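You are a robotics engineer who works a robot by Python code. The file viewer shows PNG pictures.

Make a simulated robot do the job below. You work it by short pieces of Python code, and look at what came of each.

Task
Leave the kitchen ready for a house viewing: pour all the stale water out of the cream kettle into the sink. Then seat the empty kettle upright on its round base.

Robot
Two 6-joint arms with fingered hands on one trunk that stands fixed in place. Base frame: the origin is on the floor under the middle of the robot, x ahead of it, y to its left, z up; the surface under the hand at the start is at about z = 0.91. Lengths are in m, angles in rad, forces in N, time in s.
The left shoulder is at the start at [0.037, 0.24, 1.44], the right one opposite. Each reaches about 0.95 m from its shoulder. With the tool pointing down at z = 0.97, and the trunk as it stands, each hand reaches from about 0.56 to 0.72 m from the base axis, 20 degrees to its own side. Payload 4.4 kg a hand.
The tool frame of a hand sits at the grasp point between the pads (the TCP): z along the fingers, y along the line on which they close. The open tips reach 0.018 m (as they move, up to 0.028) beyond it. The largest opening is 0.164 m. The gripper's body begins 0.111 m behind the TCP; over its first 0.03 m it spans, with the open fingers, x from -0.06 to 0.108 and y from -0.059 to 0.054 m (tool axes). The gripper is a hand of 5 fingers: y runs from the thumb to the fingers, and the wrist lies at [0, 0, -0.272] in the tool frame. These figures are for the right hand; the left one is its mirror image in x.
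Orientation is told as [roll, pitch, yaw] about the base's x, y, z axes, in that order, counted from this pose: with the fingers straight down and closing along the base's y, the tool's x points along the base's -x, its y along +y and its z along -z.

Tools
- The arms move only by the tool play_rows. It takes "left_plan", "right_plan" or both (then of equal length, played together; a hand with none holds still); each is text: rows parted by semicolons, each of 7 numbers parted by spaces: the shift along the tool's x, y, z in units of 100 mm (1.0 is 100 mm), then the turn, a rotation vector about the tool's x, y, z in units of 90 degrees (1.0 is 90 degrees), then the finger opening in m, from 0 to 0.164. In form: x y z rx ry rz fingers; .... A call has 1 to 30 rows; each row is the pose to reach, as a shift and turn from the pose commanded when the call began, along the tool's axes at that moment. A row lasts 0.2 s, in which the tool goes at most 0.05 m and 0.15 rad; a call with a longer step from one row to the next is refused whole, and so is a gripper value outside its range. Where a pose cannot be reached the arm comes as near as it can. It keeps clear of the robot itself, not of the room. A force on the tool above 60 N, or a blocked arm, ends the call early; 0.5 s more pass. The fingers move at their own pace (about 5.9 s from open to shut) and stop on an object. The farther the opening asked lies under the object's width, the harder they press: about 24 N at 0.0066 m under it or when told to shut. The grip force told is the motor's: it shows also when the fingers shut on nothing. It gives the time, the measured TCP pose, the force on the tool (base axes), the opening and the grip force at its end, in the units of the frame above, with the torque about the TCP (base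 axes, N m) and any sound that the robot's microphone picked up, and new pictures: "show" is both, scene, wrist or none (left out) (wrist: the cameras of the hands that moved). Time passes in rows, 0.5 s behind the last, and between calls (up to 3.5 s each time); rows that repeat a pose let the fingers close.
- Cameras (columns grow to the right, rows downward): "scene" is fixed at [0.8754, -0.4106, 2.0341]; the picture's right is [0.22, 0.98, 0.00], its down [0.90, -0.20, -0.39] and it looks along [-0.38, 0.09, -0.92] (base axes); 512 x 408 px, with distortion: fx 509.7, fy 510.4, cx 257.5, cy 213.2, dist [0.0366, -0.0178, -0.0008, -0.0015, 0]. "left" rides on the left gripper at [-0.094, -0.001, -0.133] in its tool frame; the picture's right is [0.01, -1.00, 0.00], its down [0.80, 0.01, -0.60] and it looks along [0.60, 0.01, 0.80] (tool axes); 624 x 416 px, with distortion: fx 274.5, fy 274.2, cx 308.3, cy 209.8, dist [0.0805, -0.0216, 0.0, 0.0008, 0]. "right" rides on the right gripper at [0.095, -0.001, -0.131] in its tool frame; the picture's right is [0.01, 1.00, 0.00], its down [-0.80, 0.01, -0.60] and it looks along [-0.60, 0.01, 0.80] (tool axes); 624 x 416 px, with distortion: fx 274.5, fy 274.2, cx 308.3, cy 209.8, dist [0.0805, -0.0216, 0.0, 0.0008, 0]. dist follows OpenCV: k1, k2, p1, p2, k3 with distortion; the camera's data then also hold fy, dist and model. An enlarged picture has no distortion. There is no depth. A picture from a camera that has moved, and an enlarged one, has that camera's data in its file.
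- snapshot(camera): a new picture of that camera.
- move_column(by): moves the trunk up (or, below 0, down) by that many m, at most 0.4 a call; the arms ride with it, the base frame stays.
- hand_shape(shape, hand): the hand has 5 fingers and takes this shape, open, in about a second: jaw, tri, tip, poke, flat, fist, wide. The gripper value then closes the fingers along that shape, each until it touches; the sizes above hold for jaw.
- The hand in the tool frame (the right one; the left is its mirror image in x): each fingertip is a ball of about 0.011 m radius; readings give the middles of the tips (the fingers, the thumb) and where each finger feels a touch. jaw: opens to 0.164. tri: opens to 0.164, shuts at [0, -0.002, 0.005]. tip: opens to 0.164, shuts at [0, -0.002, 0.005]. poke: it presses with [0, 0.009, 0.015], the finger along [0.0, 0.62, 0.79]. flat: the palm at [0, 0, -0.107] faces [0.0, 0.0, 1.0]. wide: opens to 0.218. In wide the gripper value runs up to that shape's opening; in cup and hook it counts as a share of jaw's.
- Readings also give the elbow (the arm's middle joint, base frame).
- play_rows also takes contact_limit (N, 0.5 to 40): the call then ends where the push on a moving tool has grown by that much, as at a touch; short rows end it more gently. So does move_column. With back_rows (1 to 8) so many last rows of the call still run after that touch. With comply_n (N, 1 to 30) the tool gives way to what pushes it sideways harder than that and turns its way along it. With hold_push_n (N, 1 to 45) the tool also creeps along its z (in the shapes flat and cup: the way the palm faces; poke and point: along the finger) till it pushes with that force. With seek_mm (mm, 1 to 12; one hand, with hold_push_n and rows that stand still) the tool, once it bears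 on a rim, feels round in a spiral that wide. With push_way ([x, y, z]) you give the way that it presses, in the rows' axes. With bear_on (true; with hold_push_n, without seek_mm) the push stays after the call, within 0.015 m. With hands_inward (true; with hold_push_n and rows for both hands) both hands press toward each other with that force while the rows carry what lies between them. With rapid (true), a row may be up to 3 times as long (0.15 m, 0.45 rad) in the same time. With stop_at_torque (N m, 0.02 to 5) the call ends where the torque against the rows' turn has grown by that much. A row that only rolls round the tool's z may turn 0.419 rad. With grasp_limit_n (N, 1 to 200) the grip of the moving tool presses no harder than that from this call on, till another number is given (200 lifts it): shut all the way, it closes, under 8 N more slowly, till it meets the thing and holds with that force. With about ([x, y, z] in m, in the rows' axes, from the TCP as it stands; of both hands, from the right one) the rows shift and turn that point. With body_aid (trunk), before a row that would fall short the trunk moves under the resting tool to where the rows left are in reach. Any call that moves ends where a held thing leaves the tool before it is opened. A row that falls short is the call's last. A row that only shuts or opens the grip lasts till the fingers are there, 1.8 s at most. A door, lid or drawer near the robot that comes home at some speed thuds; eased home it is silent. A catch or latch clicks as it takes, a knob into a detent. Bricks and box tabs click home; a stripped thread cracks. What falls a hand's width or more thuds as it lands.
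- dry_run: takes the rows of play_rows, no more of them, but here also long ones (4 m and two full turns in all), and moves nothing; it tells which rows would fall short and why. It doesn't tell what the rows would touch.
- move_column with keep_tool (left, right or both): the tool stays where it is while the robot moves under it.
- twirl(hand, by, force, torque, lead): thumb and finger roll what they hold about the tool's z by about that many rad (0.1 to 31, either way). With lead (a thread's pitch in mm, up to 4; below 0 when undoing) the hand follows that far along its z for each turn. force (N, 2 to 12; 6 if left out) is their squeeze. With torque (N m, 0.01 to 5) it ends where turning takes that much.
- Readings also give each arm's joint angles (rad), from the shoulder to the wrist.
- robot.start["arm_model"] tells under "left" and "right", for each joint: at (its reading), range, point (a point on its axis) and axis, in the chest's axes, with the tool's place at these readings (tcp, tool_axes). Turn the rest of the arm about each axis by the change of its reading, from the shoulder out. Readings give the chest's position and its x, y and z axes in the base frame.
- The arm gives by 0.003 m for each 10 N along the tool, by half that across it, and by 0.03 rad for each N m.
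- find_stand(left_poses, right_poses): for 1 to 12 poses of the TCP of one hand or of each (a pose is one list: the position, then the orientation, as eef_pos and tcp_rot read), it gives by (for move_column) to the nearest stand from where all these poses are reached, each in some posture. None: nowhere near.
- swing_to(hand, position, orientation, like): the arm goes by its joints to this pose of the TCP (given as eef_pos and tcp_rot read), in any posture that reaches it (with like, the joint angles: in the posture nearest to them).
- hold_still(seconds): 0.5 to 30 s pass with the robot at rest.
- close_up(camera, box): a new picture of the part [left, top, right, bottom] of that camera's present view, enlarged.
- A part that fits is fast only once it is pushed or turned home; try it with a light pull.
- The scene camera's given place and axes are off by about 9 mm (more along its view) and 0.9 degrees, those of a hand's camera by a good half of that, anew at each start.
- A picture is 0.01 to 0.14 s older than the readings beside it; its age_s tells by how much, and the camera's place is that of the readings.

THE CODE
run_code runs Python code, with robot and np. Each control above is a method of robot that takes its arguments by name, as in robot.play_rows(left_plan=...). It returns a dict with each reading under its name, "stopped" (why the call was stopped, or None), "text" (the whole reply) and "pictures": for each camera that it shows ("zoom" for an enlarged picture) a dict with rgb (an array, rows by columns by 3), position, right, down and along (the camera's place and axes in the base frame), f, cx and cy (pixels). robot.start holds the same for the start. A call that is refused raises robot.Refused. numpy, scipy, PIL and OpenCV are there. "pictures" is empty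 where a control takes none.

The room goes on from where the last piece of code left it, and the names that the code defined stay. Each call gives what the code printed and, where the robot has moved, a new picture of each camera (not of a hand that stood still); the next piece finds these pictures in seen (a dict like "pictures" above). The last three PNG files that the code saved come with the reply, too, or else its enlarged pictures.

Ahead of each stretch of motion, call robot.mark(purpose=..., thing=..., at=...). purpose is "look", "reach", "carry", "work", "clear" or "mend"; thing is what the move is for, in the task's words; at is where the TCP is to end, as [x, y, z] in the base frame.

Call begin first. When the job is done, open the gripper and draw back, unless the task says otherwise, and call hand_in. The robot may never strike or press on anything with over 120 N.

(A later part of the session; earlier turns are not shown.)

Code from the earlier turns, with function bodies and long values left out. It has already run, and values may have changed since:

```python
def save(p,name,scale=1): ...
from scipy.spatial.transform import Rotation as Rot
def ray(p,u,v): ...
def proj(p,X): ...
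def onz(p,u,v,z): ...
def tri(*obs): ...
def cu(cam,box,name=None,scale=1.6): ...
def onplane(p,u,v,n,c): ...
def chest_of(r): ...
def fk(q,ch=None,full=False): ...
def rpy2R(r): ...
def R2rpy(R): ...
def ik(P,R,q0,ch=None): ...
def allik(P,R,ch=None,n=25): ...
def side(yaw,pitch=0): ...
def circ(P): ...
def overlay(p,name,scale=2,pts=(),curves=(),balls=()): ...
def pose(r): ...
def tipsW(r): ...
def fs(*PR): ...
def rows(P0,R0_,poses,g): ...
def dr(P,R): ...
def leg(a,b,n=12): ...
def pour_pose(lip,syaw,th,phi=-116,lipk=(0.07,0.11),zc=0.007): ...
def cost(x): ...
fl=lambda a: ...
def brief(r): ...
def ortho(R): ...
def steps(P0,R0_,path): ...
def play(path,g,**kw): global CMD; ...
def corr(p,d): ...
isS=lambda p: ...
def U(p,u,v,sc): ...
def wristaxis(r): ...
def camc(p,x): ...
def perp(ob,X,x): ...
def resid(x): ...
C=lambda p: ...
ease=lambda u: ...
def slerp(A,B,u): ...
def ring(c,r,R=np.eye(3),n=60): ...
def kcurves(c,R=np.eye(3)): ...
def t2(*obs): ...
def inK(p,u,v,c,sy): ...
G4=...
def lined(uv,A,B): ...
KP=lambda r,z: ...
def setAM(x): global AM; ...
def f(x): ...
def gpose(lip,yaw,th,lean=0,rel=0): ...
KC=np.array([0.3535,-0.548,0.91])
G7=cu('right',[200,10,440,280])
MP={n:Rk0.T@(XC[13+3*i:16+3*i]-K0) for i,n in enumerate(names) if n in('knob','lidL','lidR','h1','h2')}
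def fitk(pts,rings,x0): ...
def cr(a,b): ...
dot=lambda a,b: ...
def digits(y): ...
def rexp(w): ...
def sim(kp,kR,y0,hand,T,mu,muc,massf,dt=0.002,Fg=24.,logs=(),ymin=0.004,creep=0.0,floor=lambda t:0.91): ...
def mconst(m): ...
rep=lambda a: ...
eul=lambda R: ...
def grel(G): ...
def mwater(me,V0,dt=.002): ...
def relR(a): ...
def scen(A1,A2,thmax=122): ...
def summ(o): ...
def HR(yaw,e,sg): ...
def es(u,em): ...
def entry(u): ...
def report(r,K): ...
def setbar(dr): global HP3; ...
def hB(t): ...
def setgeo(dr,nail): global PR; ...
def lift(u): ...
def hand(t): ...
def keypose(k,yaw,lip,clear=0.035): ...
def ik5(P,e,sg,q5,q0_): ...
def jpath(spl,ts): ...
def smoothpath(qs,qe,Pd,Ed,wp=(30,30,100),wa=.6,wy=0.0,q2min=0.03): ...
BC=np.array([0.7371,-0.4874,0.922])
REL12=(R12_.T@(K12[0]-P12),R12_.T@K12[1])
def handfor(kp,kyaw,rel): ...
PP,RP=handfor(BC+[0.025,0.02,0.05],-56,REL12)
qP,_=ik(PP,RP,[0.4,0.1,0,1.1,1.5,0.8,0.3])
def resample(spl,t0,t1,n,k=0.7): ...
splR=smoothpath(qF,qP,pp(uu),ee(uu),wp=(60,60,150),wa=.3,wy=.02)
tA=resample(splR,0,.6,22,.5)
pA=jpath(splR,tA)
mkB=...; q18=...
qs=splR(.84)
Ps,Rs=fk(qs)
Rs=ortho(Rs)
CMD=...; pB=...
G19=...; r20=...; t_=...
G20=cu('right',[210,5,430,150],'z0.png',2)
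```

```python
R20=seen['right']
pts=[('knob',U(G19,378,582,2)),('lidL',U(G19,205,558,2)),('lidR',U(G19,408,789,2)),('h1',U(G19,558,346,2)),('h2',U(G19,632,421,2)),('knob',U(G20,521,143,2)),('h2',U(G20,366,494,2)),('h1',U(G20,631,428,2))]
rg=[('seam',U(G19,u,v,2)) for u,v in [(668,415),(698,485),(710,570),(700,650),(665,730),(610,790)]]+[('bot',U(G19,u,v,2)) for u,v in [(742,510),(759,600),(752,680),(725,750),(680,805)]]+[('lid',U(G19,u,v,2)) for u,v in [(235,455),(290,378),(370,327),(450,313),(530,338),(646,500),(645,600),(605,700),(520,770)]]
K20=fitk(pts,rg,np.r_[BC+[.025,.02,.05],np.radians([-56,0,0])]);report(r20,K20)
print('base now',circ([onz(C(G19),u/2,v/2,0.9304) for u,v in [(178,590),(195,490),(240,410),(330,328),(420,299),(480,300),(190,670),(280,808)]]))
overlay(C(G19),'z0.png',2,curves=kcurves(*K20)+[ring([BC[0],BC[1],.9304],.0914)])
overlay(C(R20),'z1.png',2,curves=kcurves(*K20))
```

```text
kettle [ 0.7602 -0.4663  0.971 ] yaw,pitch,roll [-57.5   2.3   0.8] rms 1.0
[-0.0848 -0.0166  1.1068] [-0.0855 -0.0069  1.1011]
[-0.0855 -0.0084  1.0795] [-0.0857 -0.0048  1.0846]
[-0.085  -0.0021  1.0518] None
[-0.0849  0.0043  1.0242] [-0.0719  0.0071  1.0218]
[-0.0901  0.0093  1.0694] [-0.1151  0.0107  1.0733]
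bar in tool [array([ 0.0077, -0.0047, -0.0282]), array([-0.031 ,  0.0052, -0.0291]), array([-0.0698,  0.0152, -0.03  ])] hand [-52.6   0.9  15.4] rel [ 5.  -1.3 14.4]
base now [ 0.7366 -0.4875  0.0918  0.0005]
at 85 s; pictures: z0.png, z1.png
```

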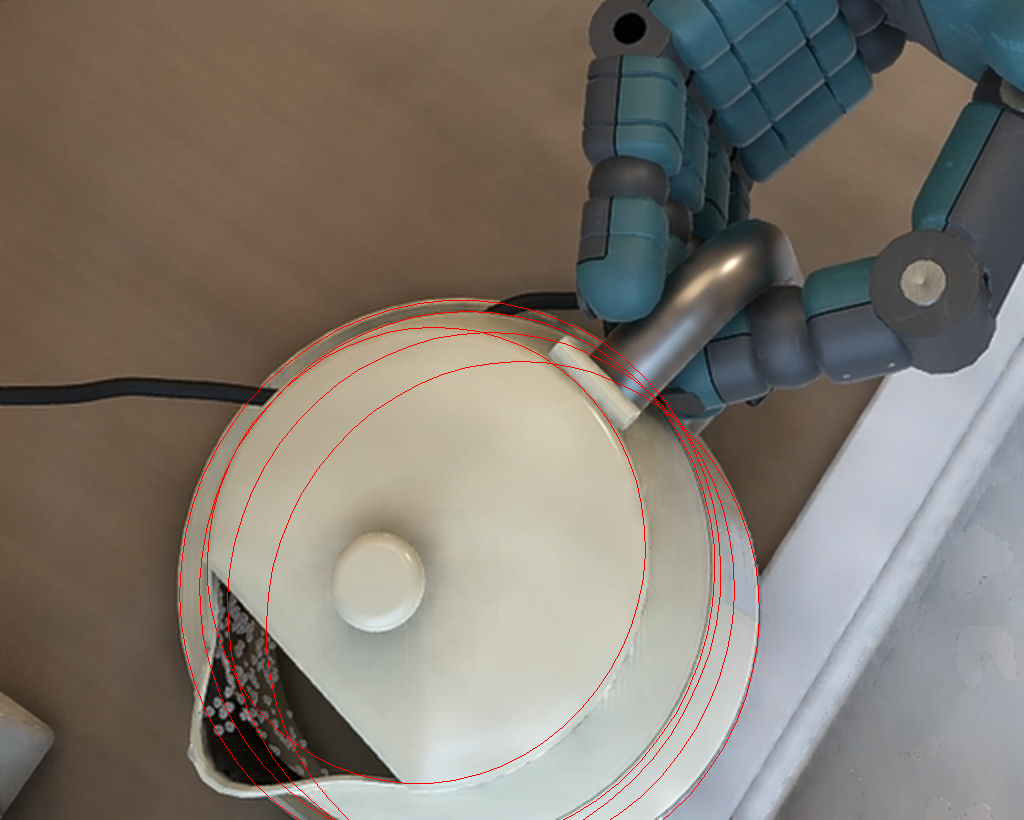

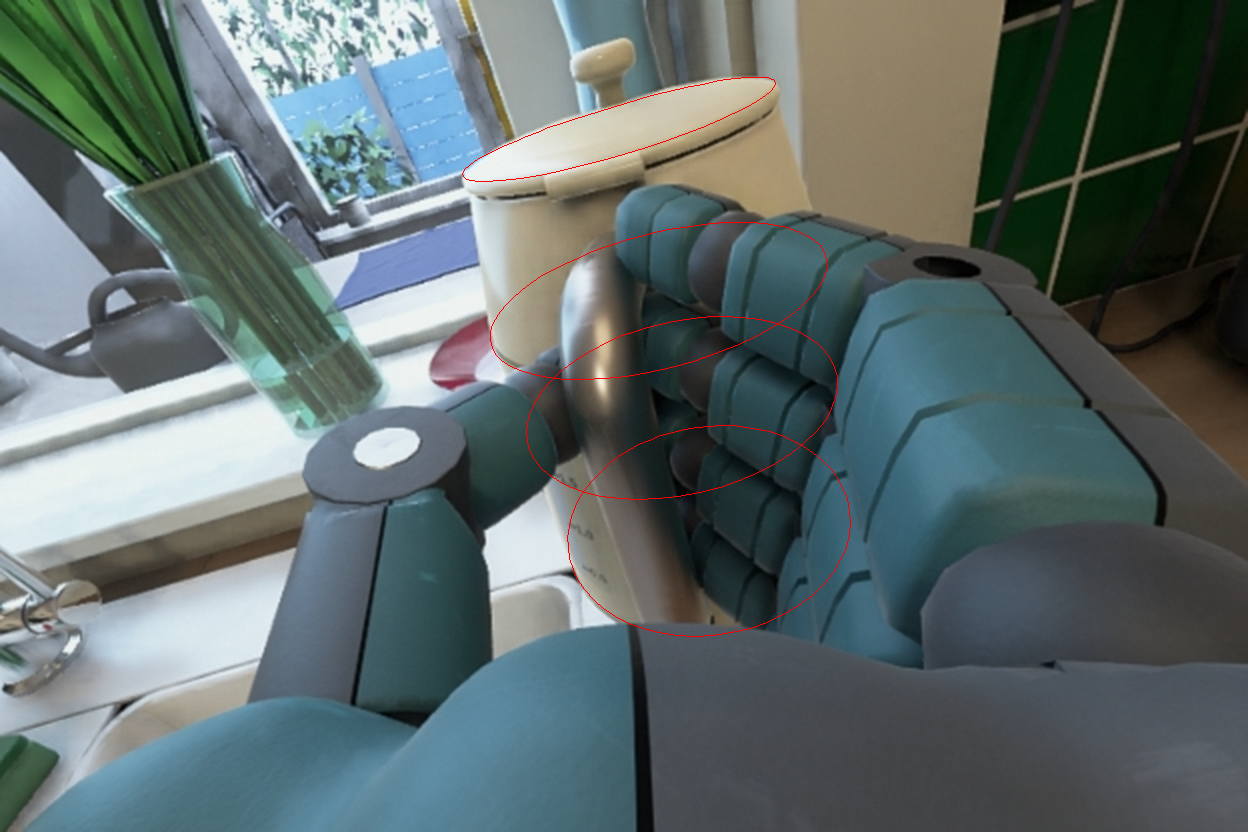

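```python
BC=np.array([0.7368,-0.4875,0.922]);P0,R0_=CMD
dRw=Rot.from_matrix(Rot.from_euler('ZY',[-57.5,0.4],degrees=True).as_matrix()@K20[1].T).as_rotvec()
def kmove(kp,f_):
    D=Rot.from_rotvec(dRw*f_).as_matrix();return np.array(kp)+D@(P0-K20[0]),D@R0_
way=[(0.0,.967,.2),(0.03,.960,.5),(0.1,.953,.8),(0.22,.947,1),(0.42,.943,1),(0.65,.941,1),(0.85,.940,1),(0.97,.938,1),(1,.934,1),(1,.931,1)]+[(1,z,1) for z in np.arange(.929,.9145,-.002)]
path=[kmove(np.r_[K20[0][:2]+(BC[:2]-K20[0][:2])*a,z],f_) for a,z,f_ in way]
t_=robot.dry_run(right_plan=rows(*CMD,path,0))['text'];print(t_)
if t_.startswith('every'):
    robot.mark(purpose='carry',thing='empty kettle onto its round base',at=fl(kmove(BC,1)[0]))
    r21=play(path,0.0,contact_limit=7);brief(r21)
    P,R=pose(r20);REL20=(R.T@(K20[0]-P),R.T@K20[1]);P,R=pose(r21);print('if rigid',P+R@REL20[0],eul(R@REL20[1]))
    G21=cu('scene',[125,275,285,408],'z1.png',2);G22=cu('right',[210,5,430,150],'z0.png',2)
```

```text
every row is in reach
right fingertips at the last pose, as now bent (base frame): [[0.677, -0.426, 1.114], [0.683, -0.422, 1.086], [0.689, -0.418, 1.059], [0.695, -0.414, 1.031], [0.696, -0.407, 1.076]]
stopped stopped in row 17 (right hand): the force on the tool changed by as much as was asked; the commanded pose now lies on the row's line, as far along as the tool got t 89.3
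  right_eef_pos [0.6859, -0.4116, 1.0823]
  right_tcp_rot [-1.684, 1.316, 0.543]
  right_ft_force [0.7, -1.2, -6.4]
  right_wrist_torque [0.35, 0.12, -0.04]
  right_finger_gap 0.0
  right_grip_force 24.6
  right_shape wide
  right_fingertips [[0.0426, 0.0065, 0.0051], [0.0142, 0.0053, 0.0045], [-0.0142, 0.0061, 0.0049], [-0.0426, 0.0068, 0.005], [0.0, -0.0097, 0.0012]]
  right_touch [[0.035, -0.0009, 0.004], [0.0182, 0.0004, 0.0062], None, [-0.0449, 0.0051, 0.0177], [0.003, -0.0136, -0.0226]]
  right_joint angles [0.405, 0.002, 0.0, 1.162, 1.541, 1.037, 0.307]
  right_elbow [0.1893, -0.2311, 1.1164]
  chest position [0.0111, -0.0003, 1.4311]
if rigid [ 0.7353 -0.4885  0.9258] [-57.6007  -0.3361   0.1353]
at 89 s; pictures: scene, right, z1.png, z0.png
```

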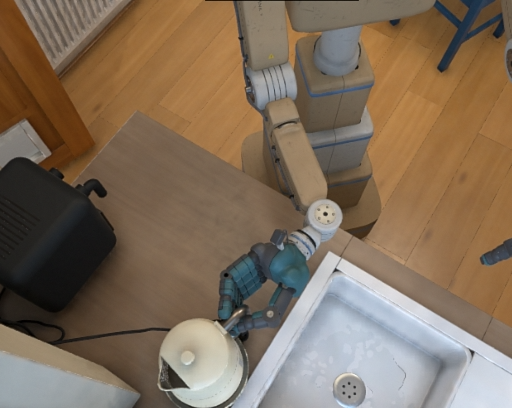

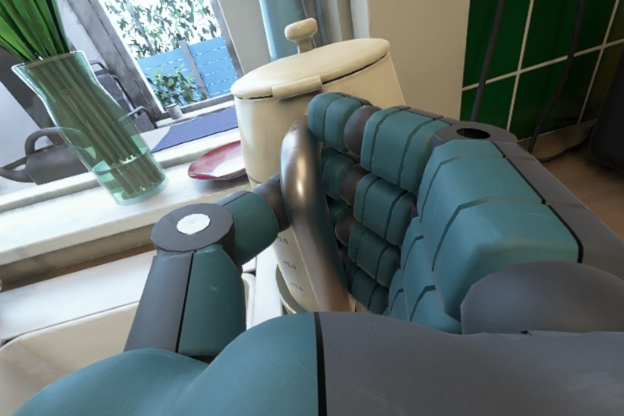

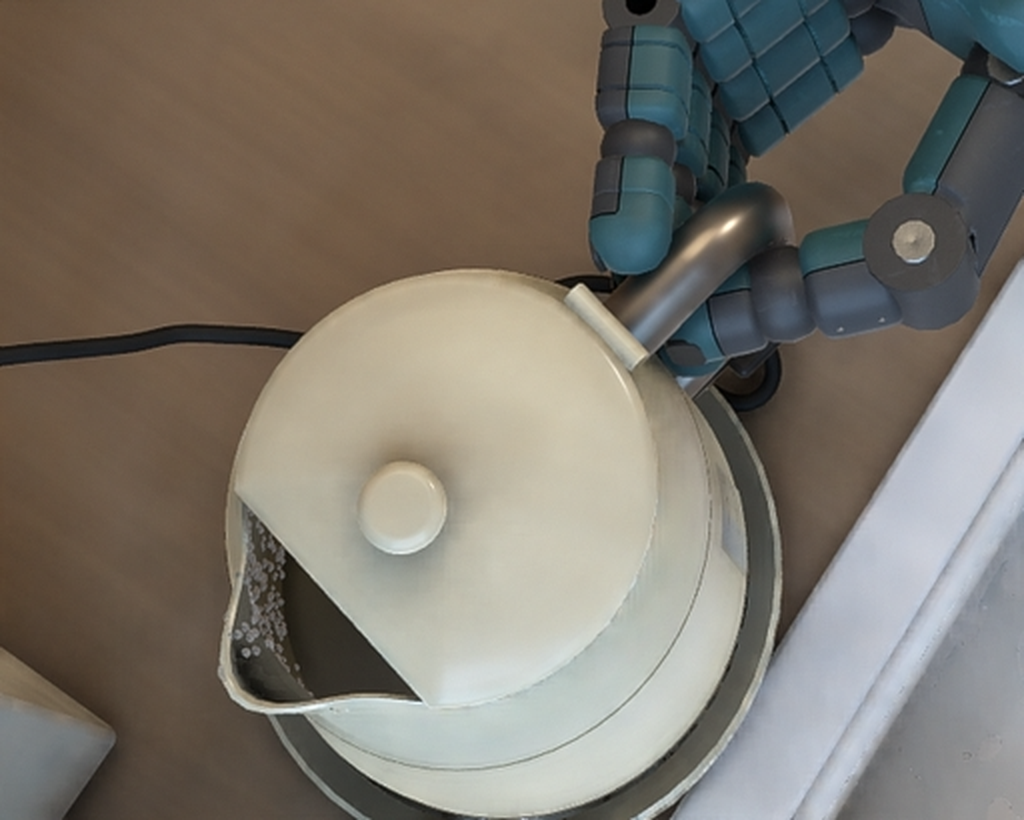

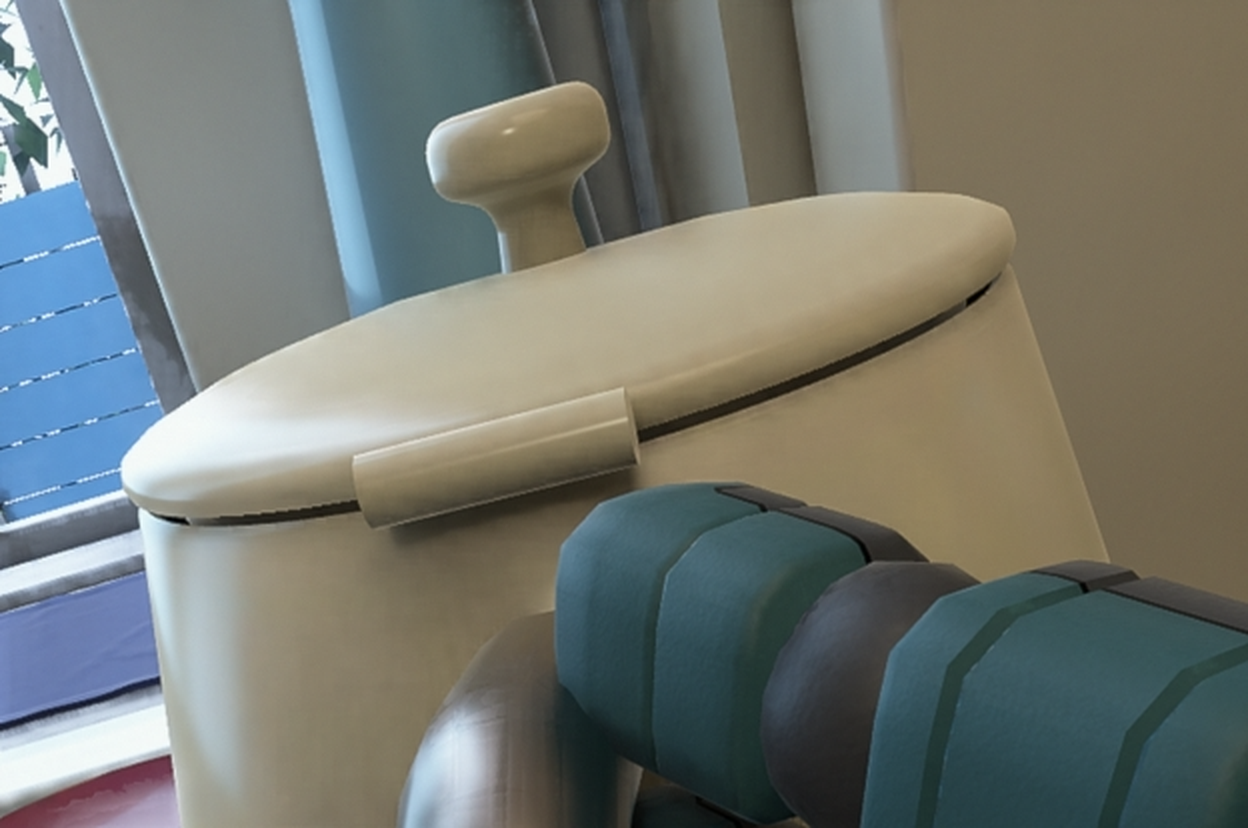

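```python
pts=[('knob',U(G21,403,507,2)),('lidL',U(G21,235,489,2)),('lidR',U(G21,427,705,2)),('h1',U(G21,574,292,2)),('h2',U(G21,641,362,2)),('knob',U(G22,518,138,2)),('h2',U(G22,364,491,2)),('h1',U(G22,631,426,2))]
rg=[('seam',U(G21,u,v,2)) for u,v in [(695,420),(709,510),(698,600),(655,685),(590,740),(520,765),(440,768),(360,745)]]+[('bot',U(G21,u,v,2)) for u,v in [(738,490),(748,570),(735,660),(690,735),(620,792),(530,817),(440,806),(370,770)]]+[('lid',U(G21,u,v,2)) for u,v in [(262,395),(320,322),(400,280),(480,270),(550,290),(655,440),(652,535),(612,625),(530,688)]]
K21=fitk(pts,rg,np.r_[BC,np.radians([-56,0,0])])
print('base now',circ([onz(C(G21),u/2,v/2,0.9304) for u,v in [(735,410),(770,480),(782,570),(770,665),(728,750),(670,808),(330,803),(285,748)]]))
overlay(C(G21),'z0.png',2,curves=kcurves(*K21)+[ring([BC[0],BC[1],.9304],.0914)])
G23=cu('right',[250,240,370,320],'z1.png',1.6)
```

```text
kettle [ 0.7365 -0.4858  0.9243] yaw,pitch,roll [-57.4  -0.    0.3] rms 0.91
base now [ 0.7381 -0.4874  0.0921  0.0004]
at 89 s; pictures: z0.png, z1.png
```

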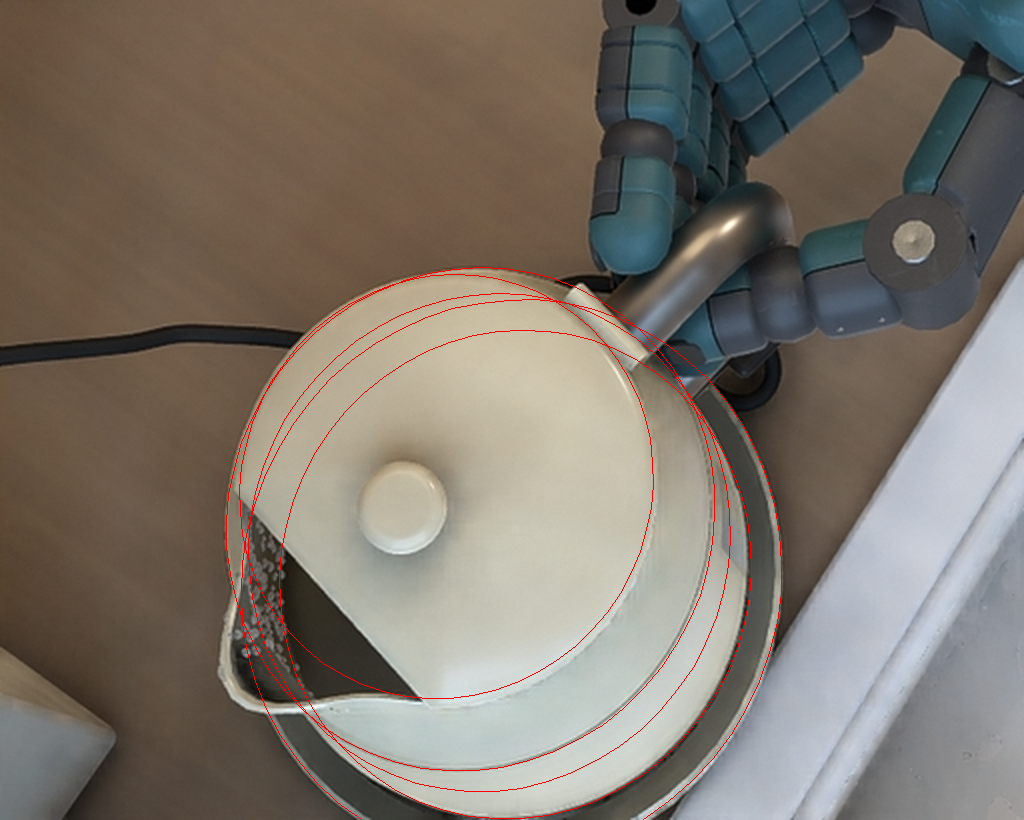

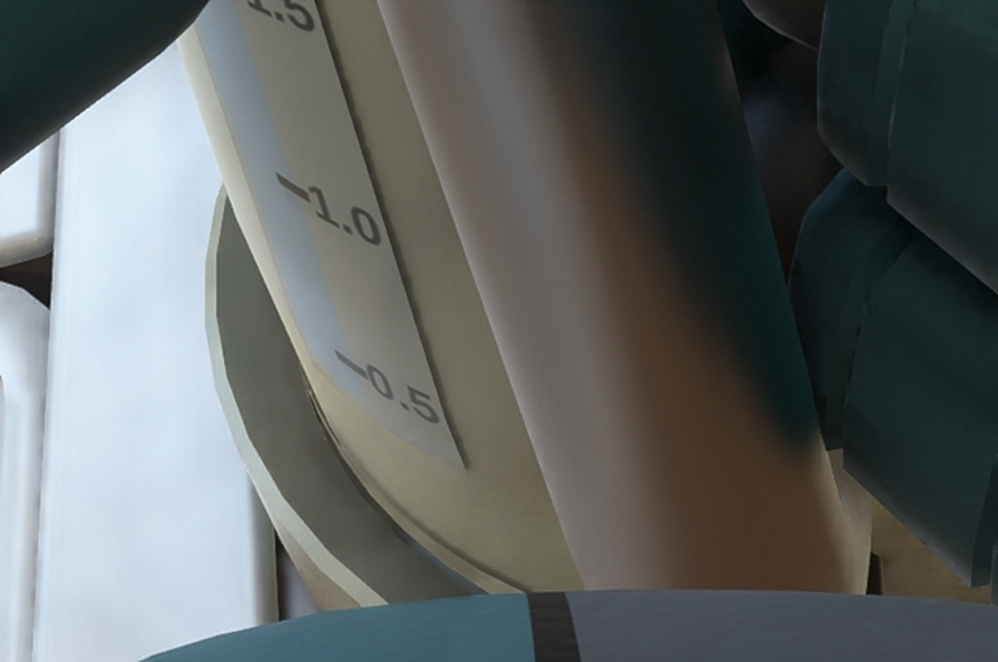

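```python
P0,R0_=CMD;Pd=P0+np.array([0.001,-0.001,-0.003])
r22=play([(P0+(Pd-P0)*.5,R0_),(Pd,R0_)],0.0,show='none');brief(r22)
if r22['right_ft_force'][2]>-5.5:
    Pout=Pd-0.085*R0_[:,2]+[0,0,0.01]
    robot.mark(purpose='clear',thing='cream kettle',at=fl(Pout))
    r23=play([(Pd,R0_)]*3,0.08);brief(r23)
    G24=cu('scene',[125,275,285,408],'z1.png',2);G25=cu('right',[210,5,430,150],'z0.png',2)
```

```text
stopped None t 90.0
  right_eef_pos [0.6882, -0.4112, 1.0825]
  right_tcp_rot [-1.676, 1.316, 0.545]
  right_ft_force [-2.7, 2.0, -1.5]
  right_wrist_torque [0.34, 0.13, -0.02]
  right_finger_gap 0.0
  right_grip_force 24.0
  right_shape wide
  right_fingertips [[0.0426, 0.0065, 0.0051], [0.0142, 0.0053, 0.0045], [-0.0142, 0.0061, 0.0049], [-0.0426, 0.0068, 0.005], [0.0, -0.0097, 0.0012]]
  right_touch [[0.0353, -0.0011, 0.0051], [0.0166, -0.0002, 0.005], None, [-0.0448, 0.0056, 0.0178], [0.0027, -0.0142, -0.0232]]
  right_joint angles [0.414, 0.005, 0.0, 1.15, 1.548, 1.038, 0.309]
  right_elbow [0.1942, -0.2277, 1.1189]
  chest position [0.0094, 0.0008, 1.4312]
stopped None t 94.2
  right_eef_pos [0.6883, -0.4137, 1.0835]
  right_tcp_rot [-1.641, 1.316, 0.582]
  right_ft_force [0.1, 0.7, -0.6]
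  right_mean force [0.06, 0.13, -1.4]
  right_wrist_torque [0.02, 0.03, 0.01]
  right_finger_gap 0.0797
  right_grip_force 0.0
  right_shape wide
  right_fingertips [[0.0433, 0.0514, 0.0061], [0.0131, 0.051, 0.0065], [-0.0143, 0.0502, 0.0061], [-0.0429, 0.0518, 0.006], [0.0001, -0.0536, 0.0043]]
  right_joint angles [0.414, 0.01, 0.0, 1.159, 1.569, 1.035, 0.293]
  right_elbow [0.195, -0.2328, 1.1215]
  chest position [0.0099, 0.0005, 1.4311]
at 94 s; pictures: scene, right, z1.png, z0.png
```

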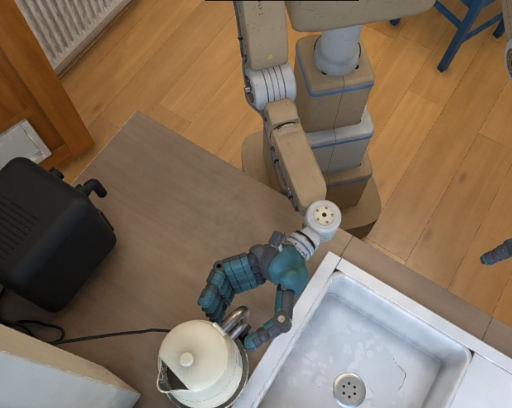

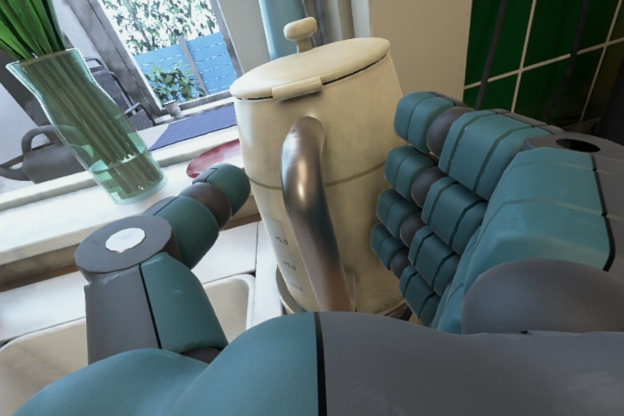

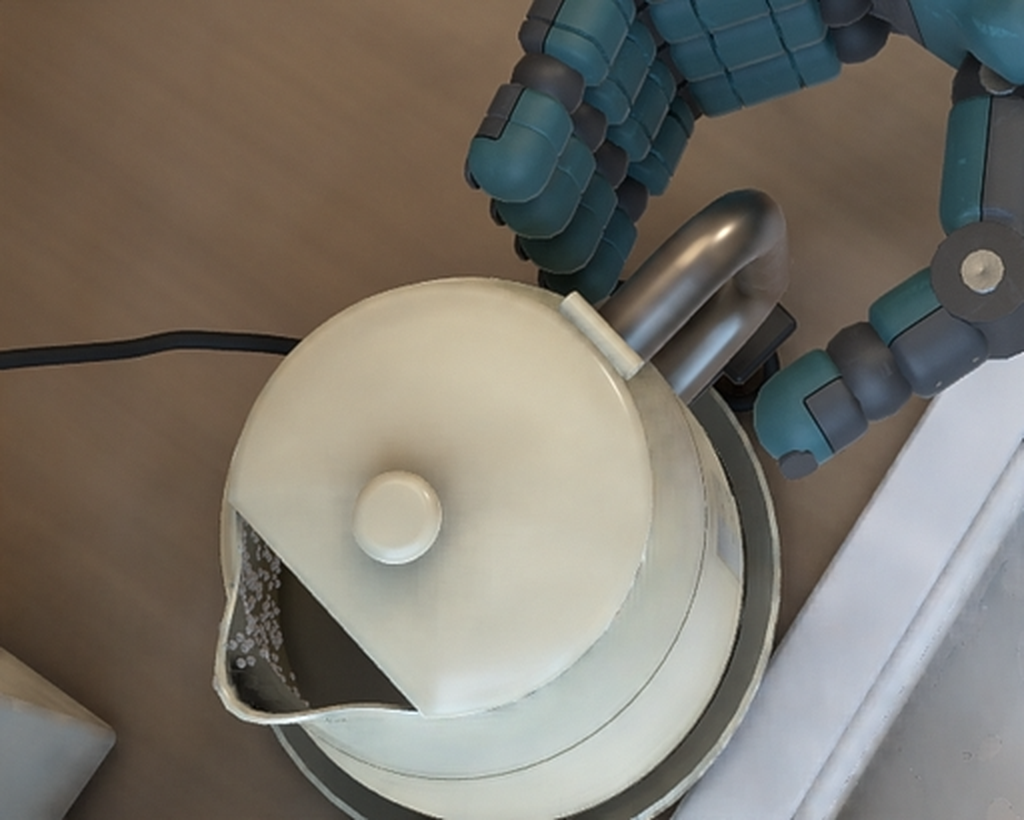

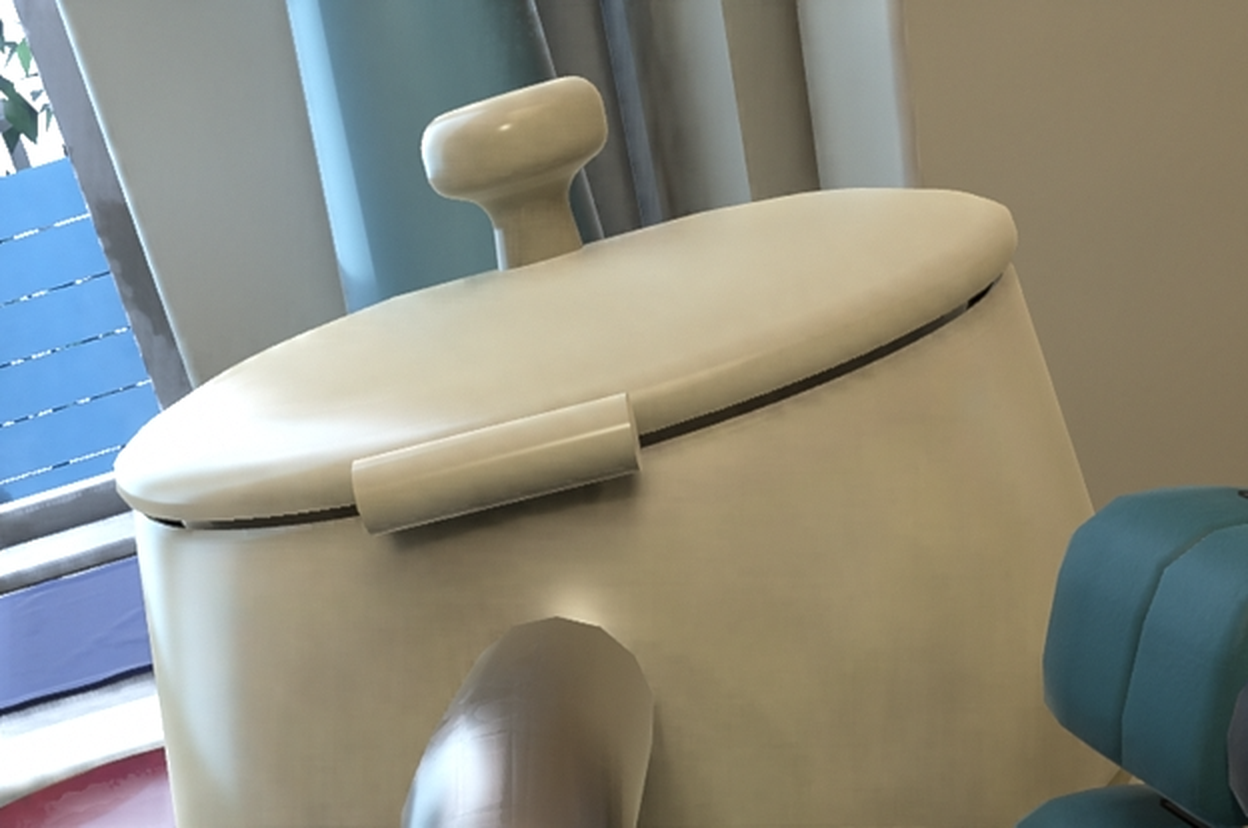

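```python
pts=[('knob',U(G24,398,517,2)),('lidL',U(G24,230,499,2)),('lidR',U(G24,422,715,2)),('h1',U(G24,569,300,2)),('h2',U(G24,636,371,2)),('knob',U(G25,515,134,2)),('h2',U(G25,364,497,2)),('h1',U(G25,633,432,2))]
rg=[('seam',U(G24,u,v,2)) for u,v in [(690,428),(704,518),(693,608),(650,693),(585,748),(515,774),(435,777),(355,753)]]+[('bot',U(G24,u,v,2)) for u,v in [(734,497),(744,577),(731,667),(686,742),(615,799),(436,812),(366,777)]]+[('lid',U(G24,u,v,2)) for u,v in [(257,404),(315,331),(395,289),(475,279),(545,299),(650,449),(647,544),(607,634),(525,697)]]
K23=fitk(pts,rg,np.r_[BC,np.radians([-56,0,0])])
P0,R0_=CMD;a_=eul(R0_@side(0).T);Bw=P0+R0_@np.array([0,0,-0.029]);path=[]
for u in np.linspace(0,1,11)[1:]:
    e=ease(u);R=HR(a_[0]+(-25-a_[0])*e,a_[1],a_[2]*(1-e))[0];path.append((Bw+[0,0,0.01*e]-R@np.array([0,0,-0.029+0.135*e]),R))
t_=robot.dry_run(right_plan=rows(*CMD,path,0.15))['text'];print(steps(*CMD,path),t_)
if t_.startswith('every'):
    robot.mark(purpose='clear',thing='cream kettle',at=fl(path[-1][0]))
    r24=play(path,0.15);brief(r24)
    G26=cu('scene',[125,275,285,408],'z1.png',2);G27=cu('right',[200,20,430,290],'z0.png',2);G28=cu('scene',[0,100,370,408],'z2.png',2)
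```

```text
kettle [ 0.7383 -0.4875  0.9253] yaw,pitch,roll [-57.3   0.1   0.2] rms 0.87
(np.float64(0.02117281213284755), 0.08311392249214265) every row is in reach
right fingertips at the last pose, as now bent (base frame): [[0.558, -0.394, 1.13], [0.559, -0.395, 1.101], [0.559, -0.395, 1.073], [0.56, -0.395, 1.044], [0.601, -0.299, 1.087]]
stopped None t 96.7
  right_eef_pos [0.5746, -0.3463, 1.0881]
  right_tcp_rot [-3.007, 1.553, -0.305]
  right_ft_force [-0.3, 0.3, -0.1]
  right_wrist_torque [-0.04, 0.01, -0.03]
  right_finger_gap 0.1499
  right_grip_force 0.1
  right_shape wide
  right_fingertips [[0.0431, 0.0856, 0.0069], [0.0134, 0.0863, 0.0073], [-0.0142, 0.0866, 0.0062], [-0.0439, 0.0858, 0.0074], [-0.0001, -0.0888, 0.0026]]
  right_joint angles [-0.159, -0.091, 0.0, 1.84, 1.717, 0.377, -0.253]
  right_elbow [-0.0044, -0.211, 1.0784]
  chest position [0.0074, 0.0005, 1.43]
at 97 s; pictures: scene, right, z1.png, z0.png, z2.png
```

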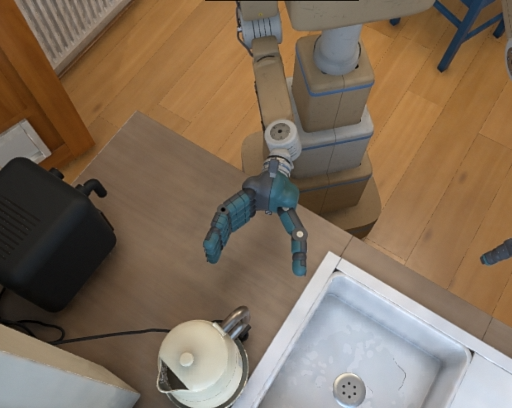

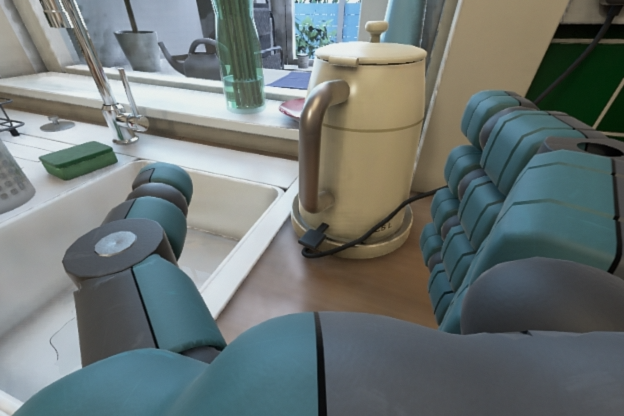

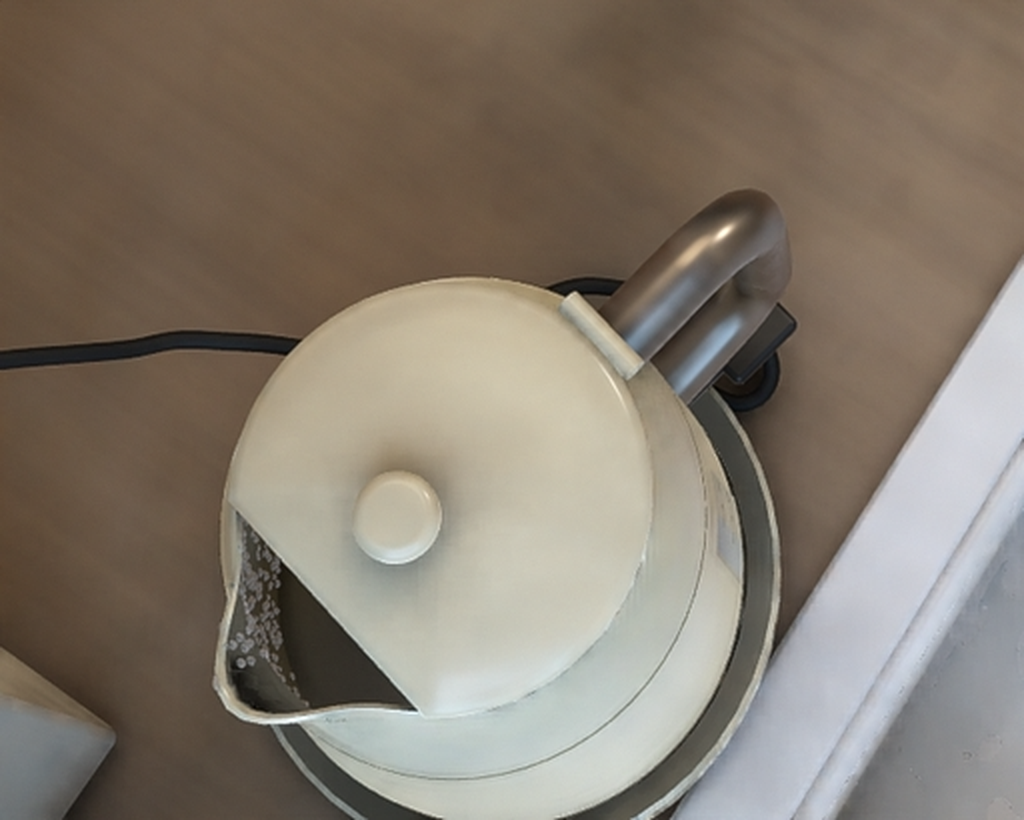

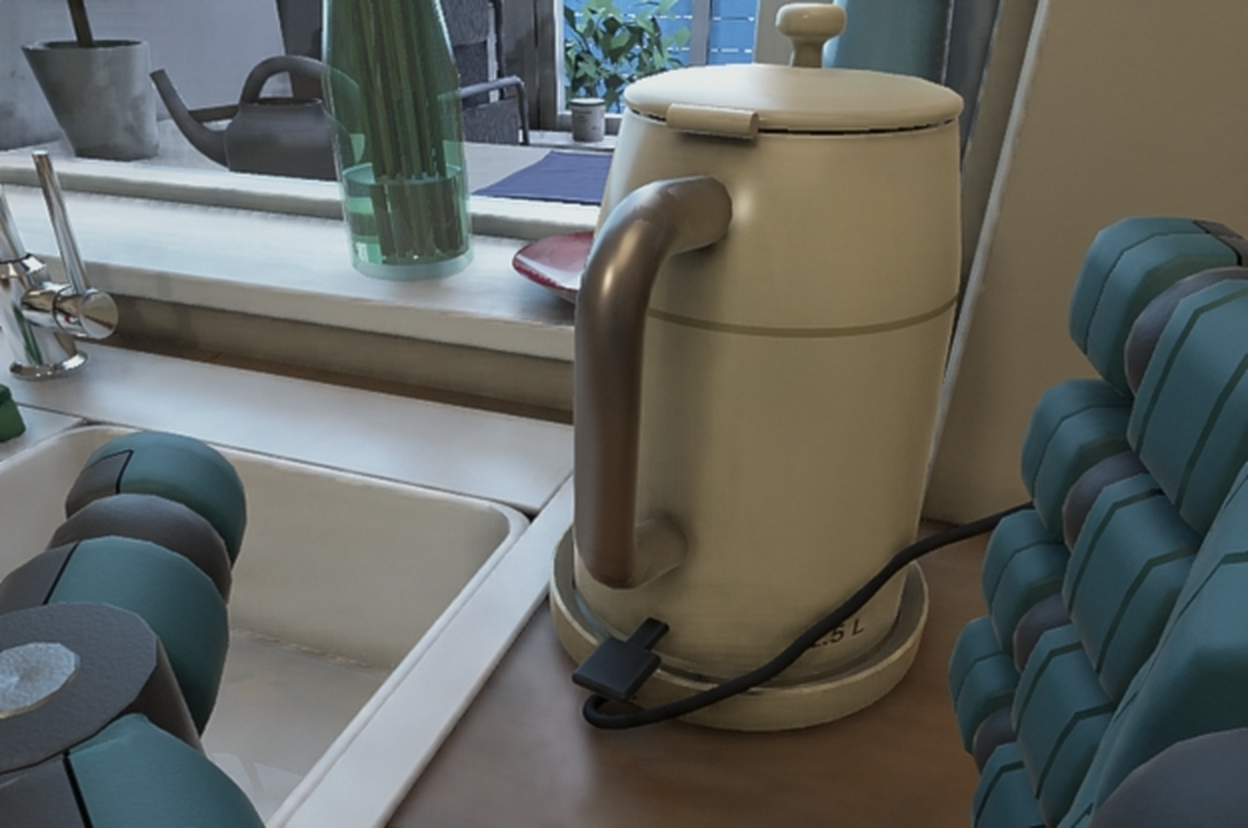

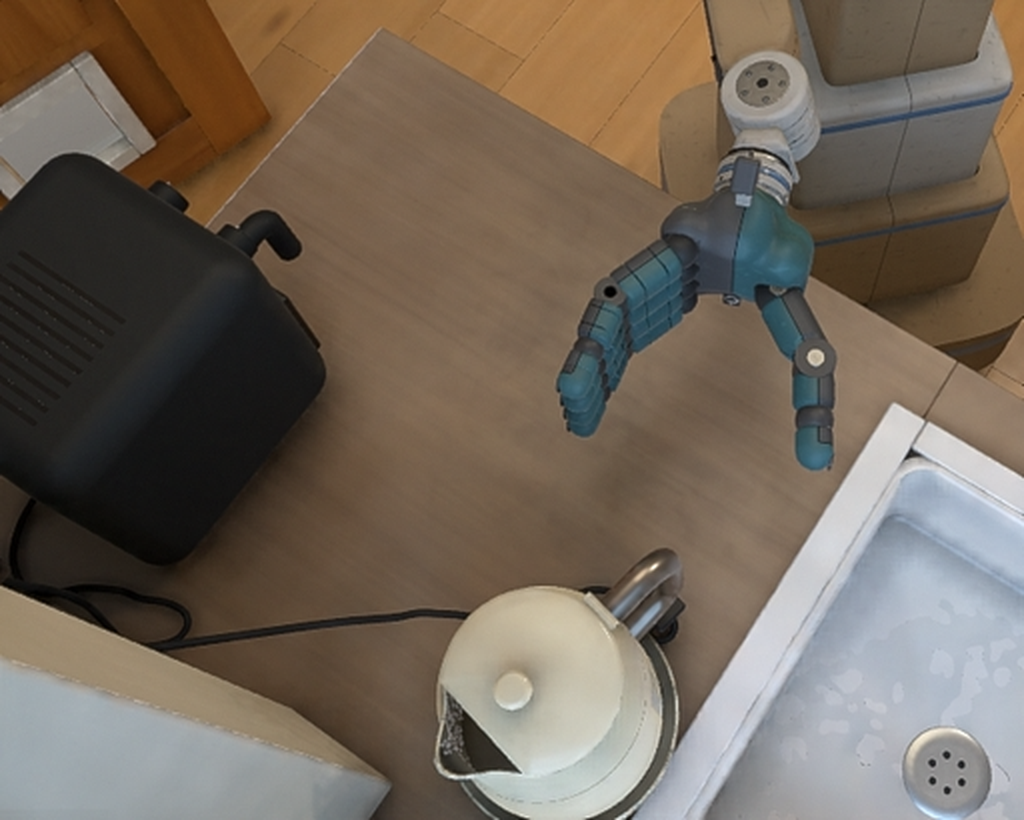

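```python
a,_=t2(U(G4,700,738,2),U(G7,568,786,2));print('before',Rot.from_euler('z',-19.5,degrees=True).apply(a-KC),_)
b,_=t2(U(G27,574,678,2),U(G26,797,323,2));print('now',K23[1].T@(b-K23[0]),_)
G29=cu('scene',[150,350,215,402],'z0.png',1.6)
```

```text
before [-0.1247  0.0116  0.0235] [0.0004, 0.0004]
now [-0.125   0.0104  0.0257] [0.0003, 0.0003]
at 97 s; pictures: z0.png
```

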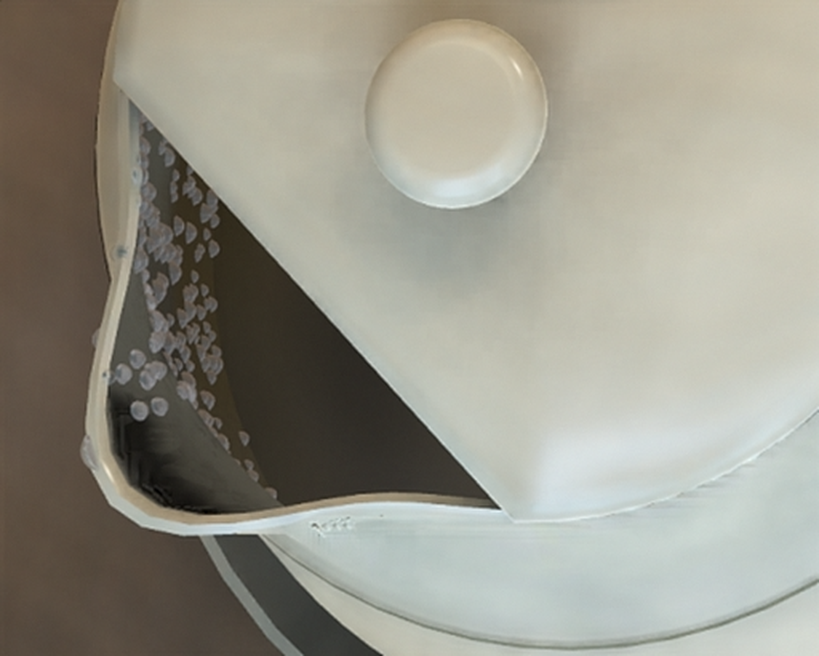

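Request:
hand_in()

```text
Handed in.
```

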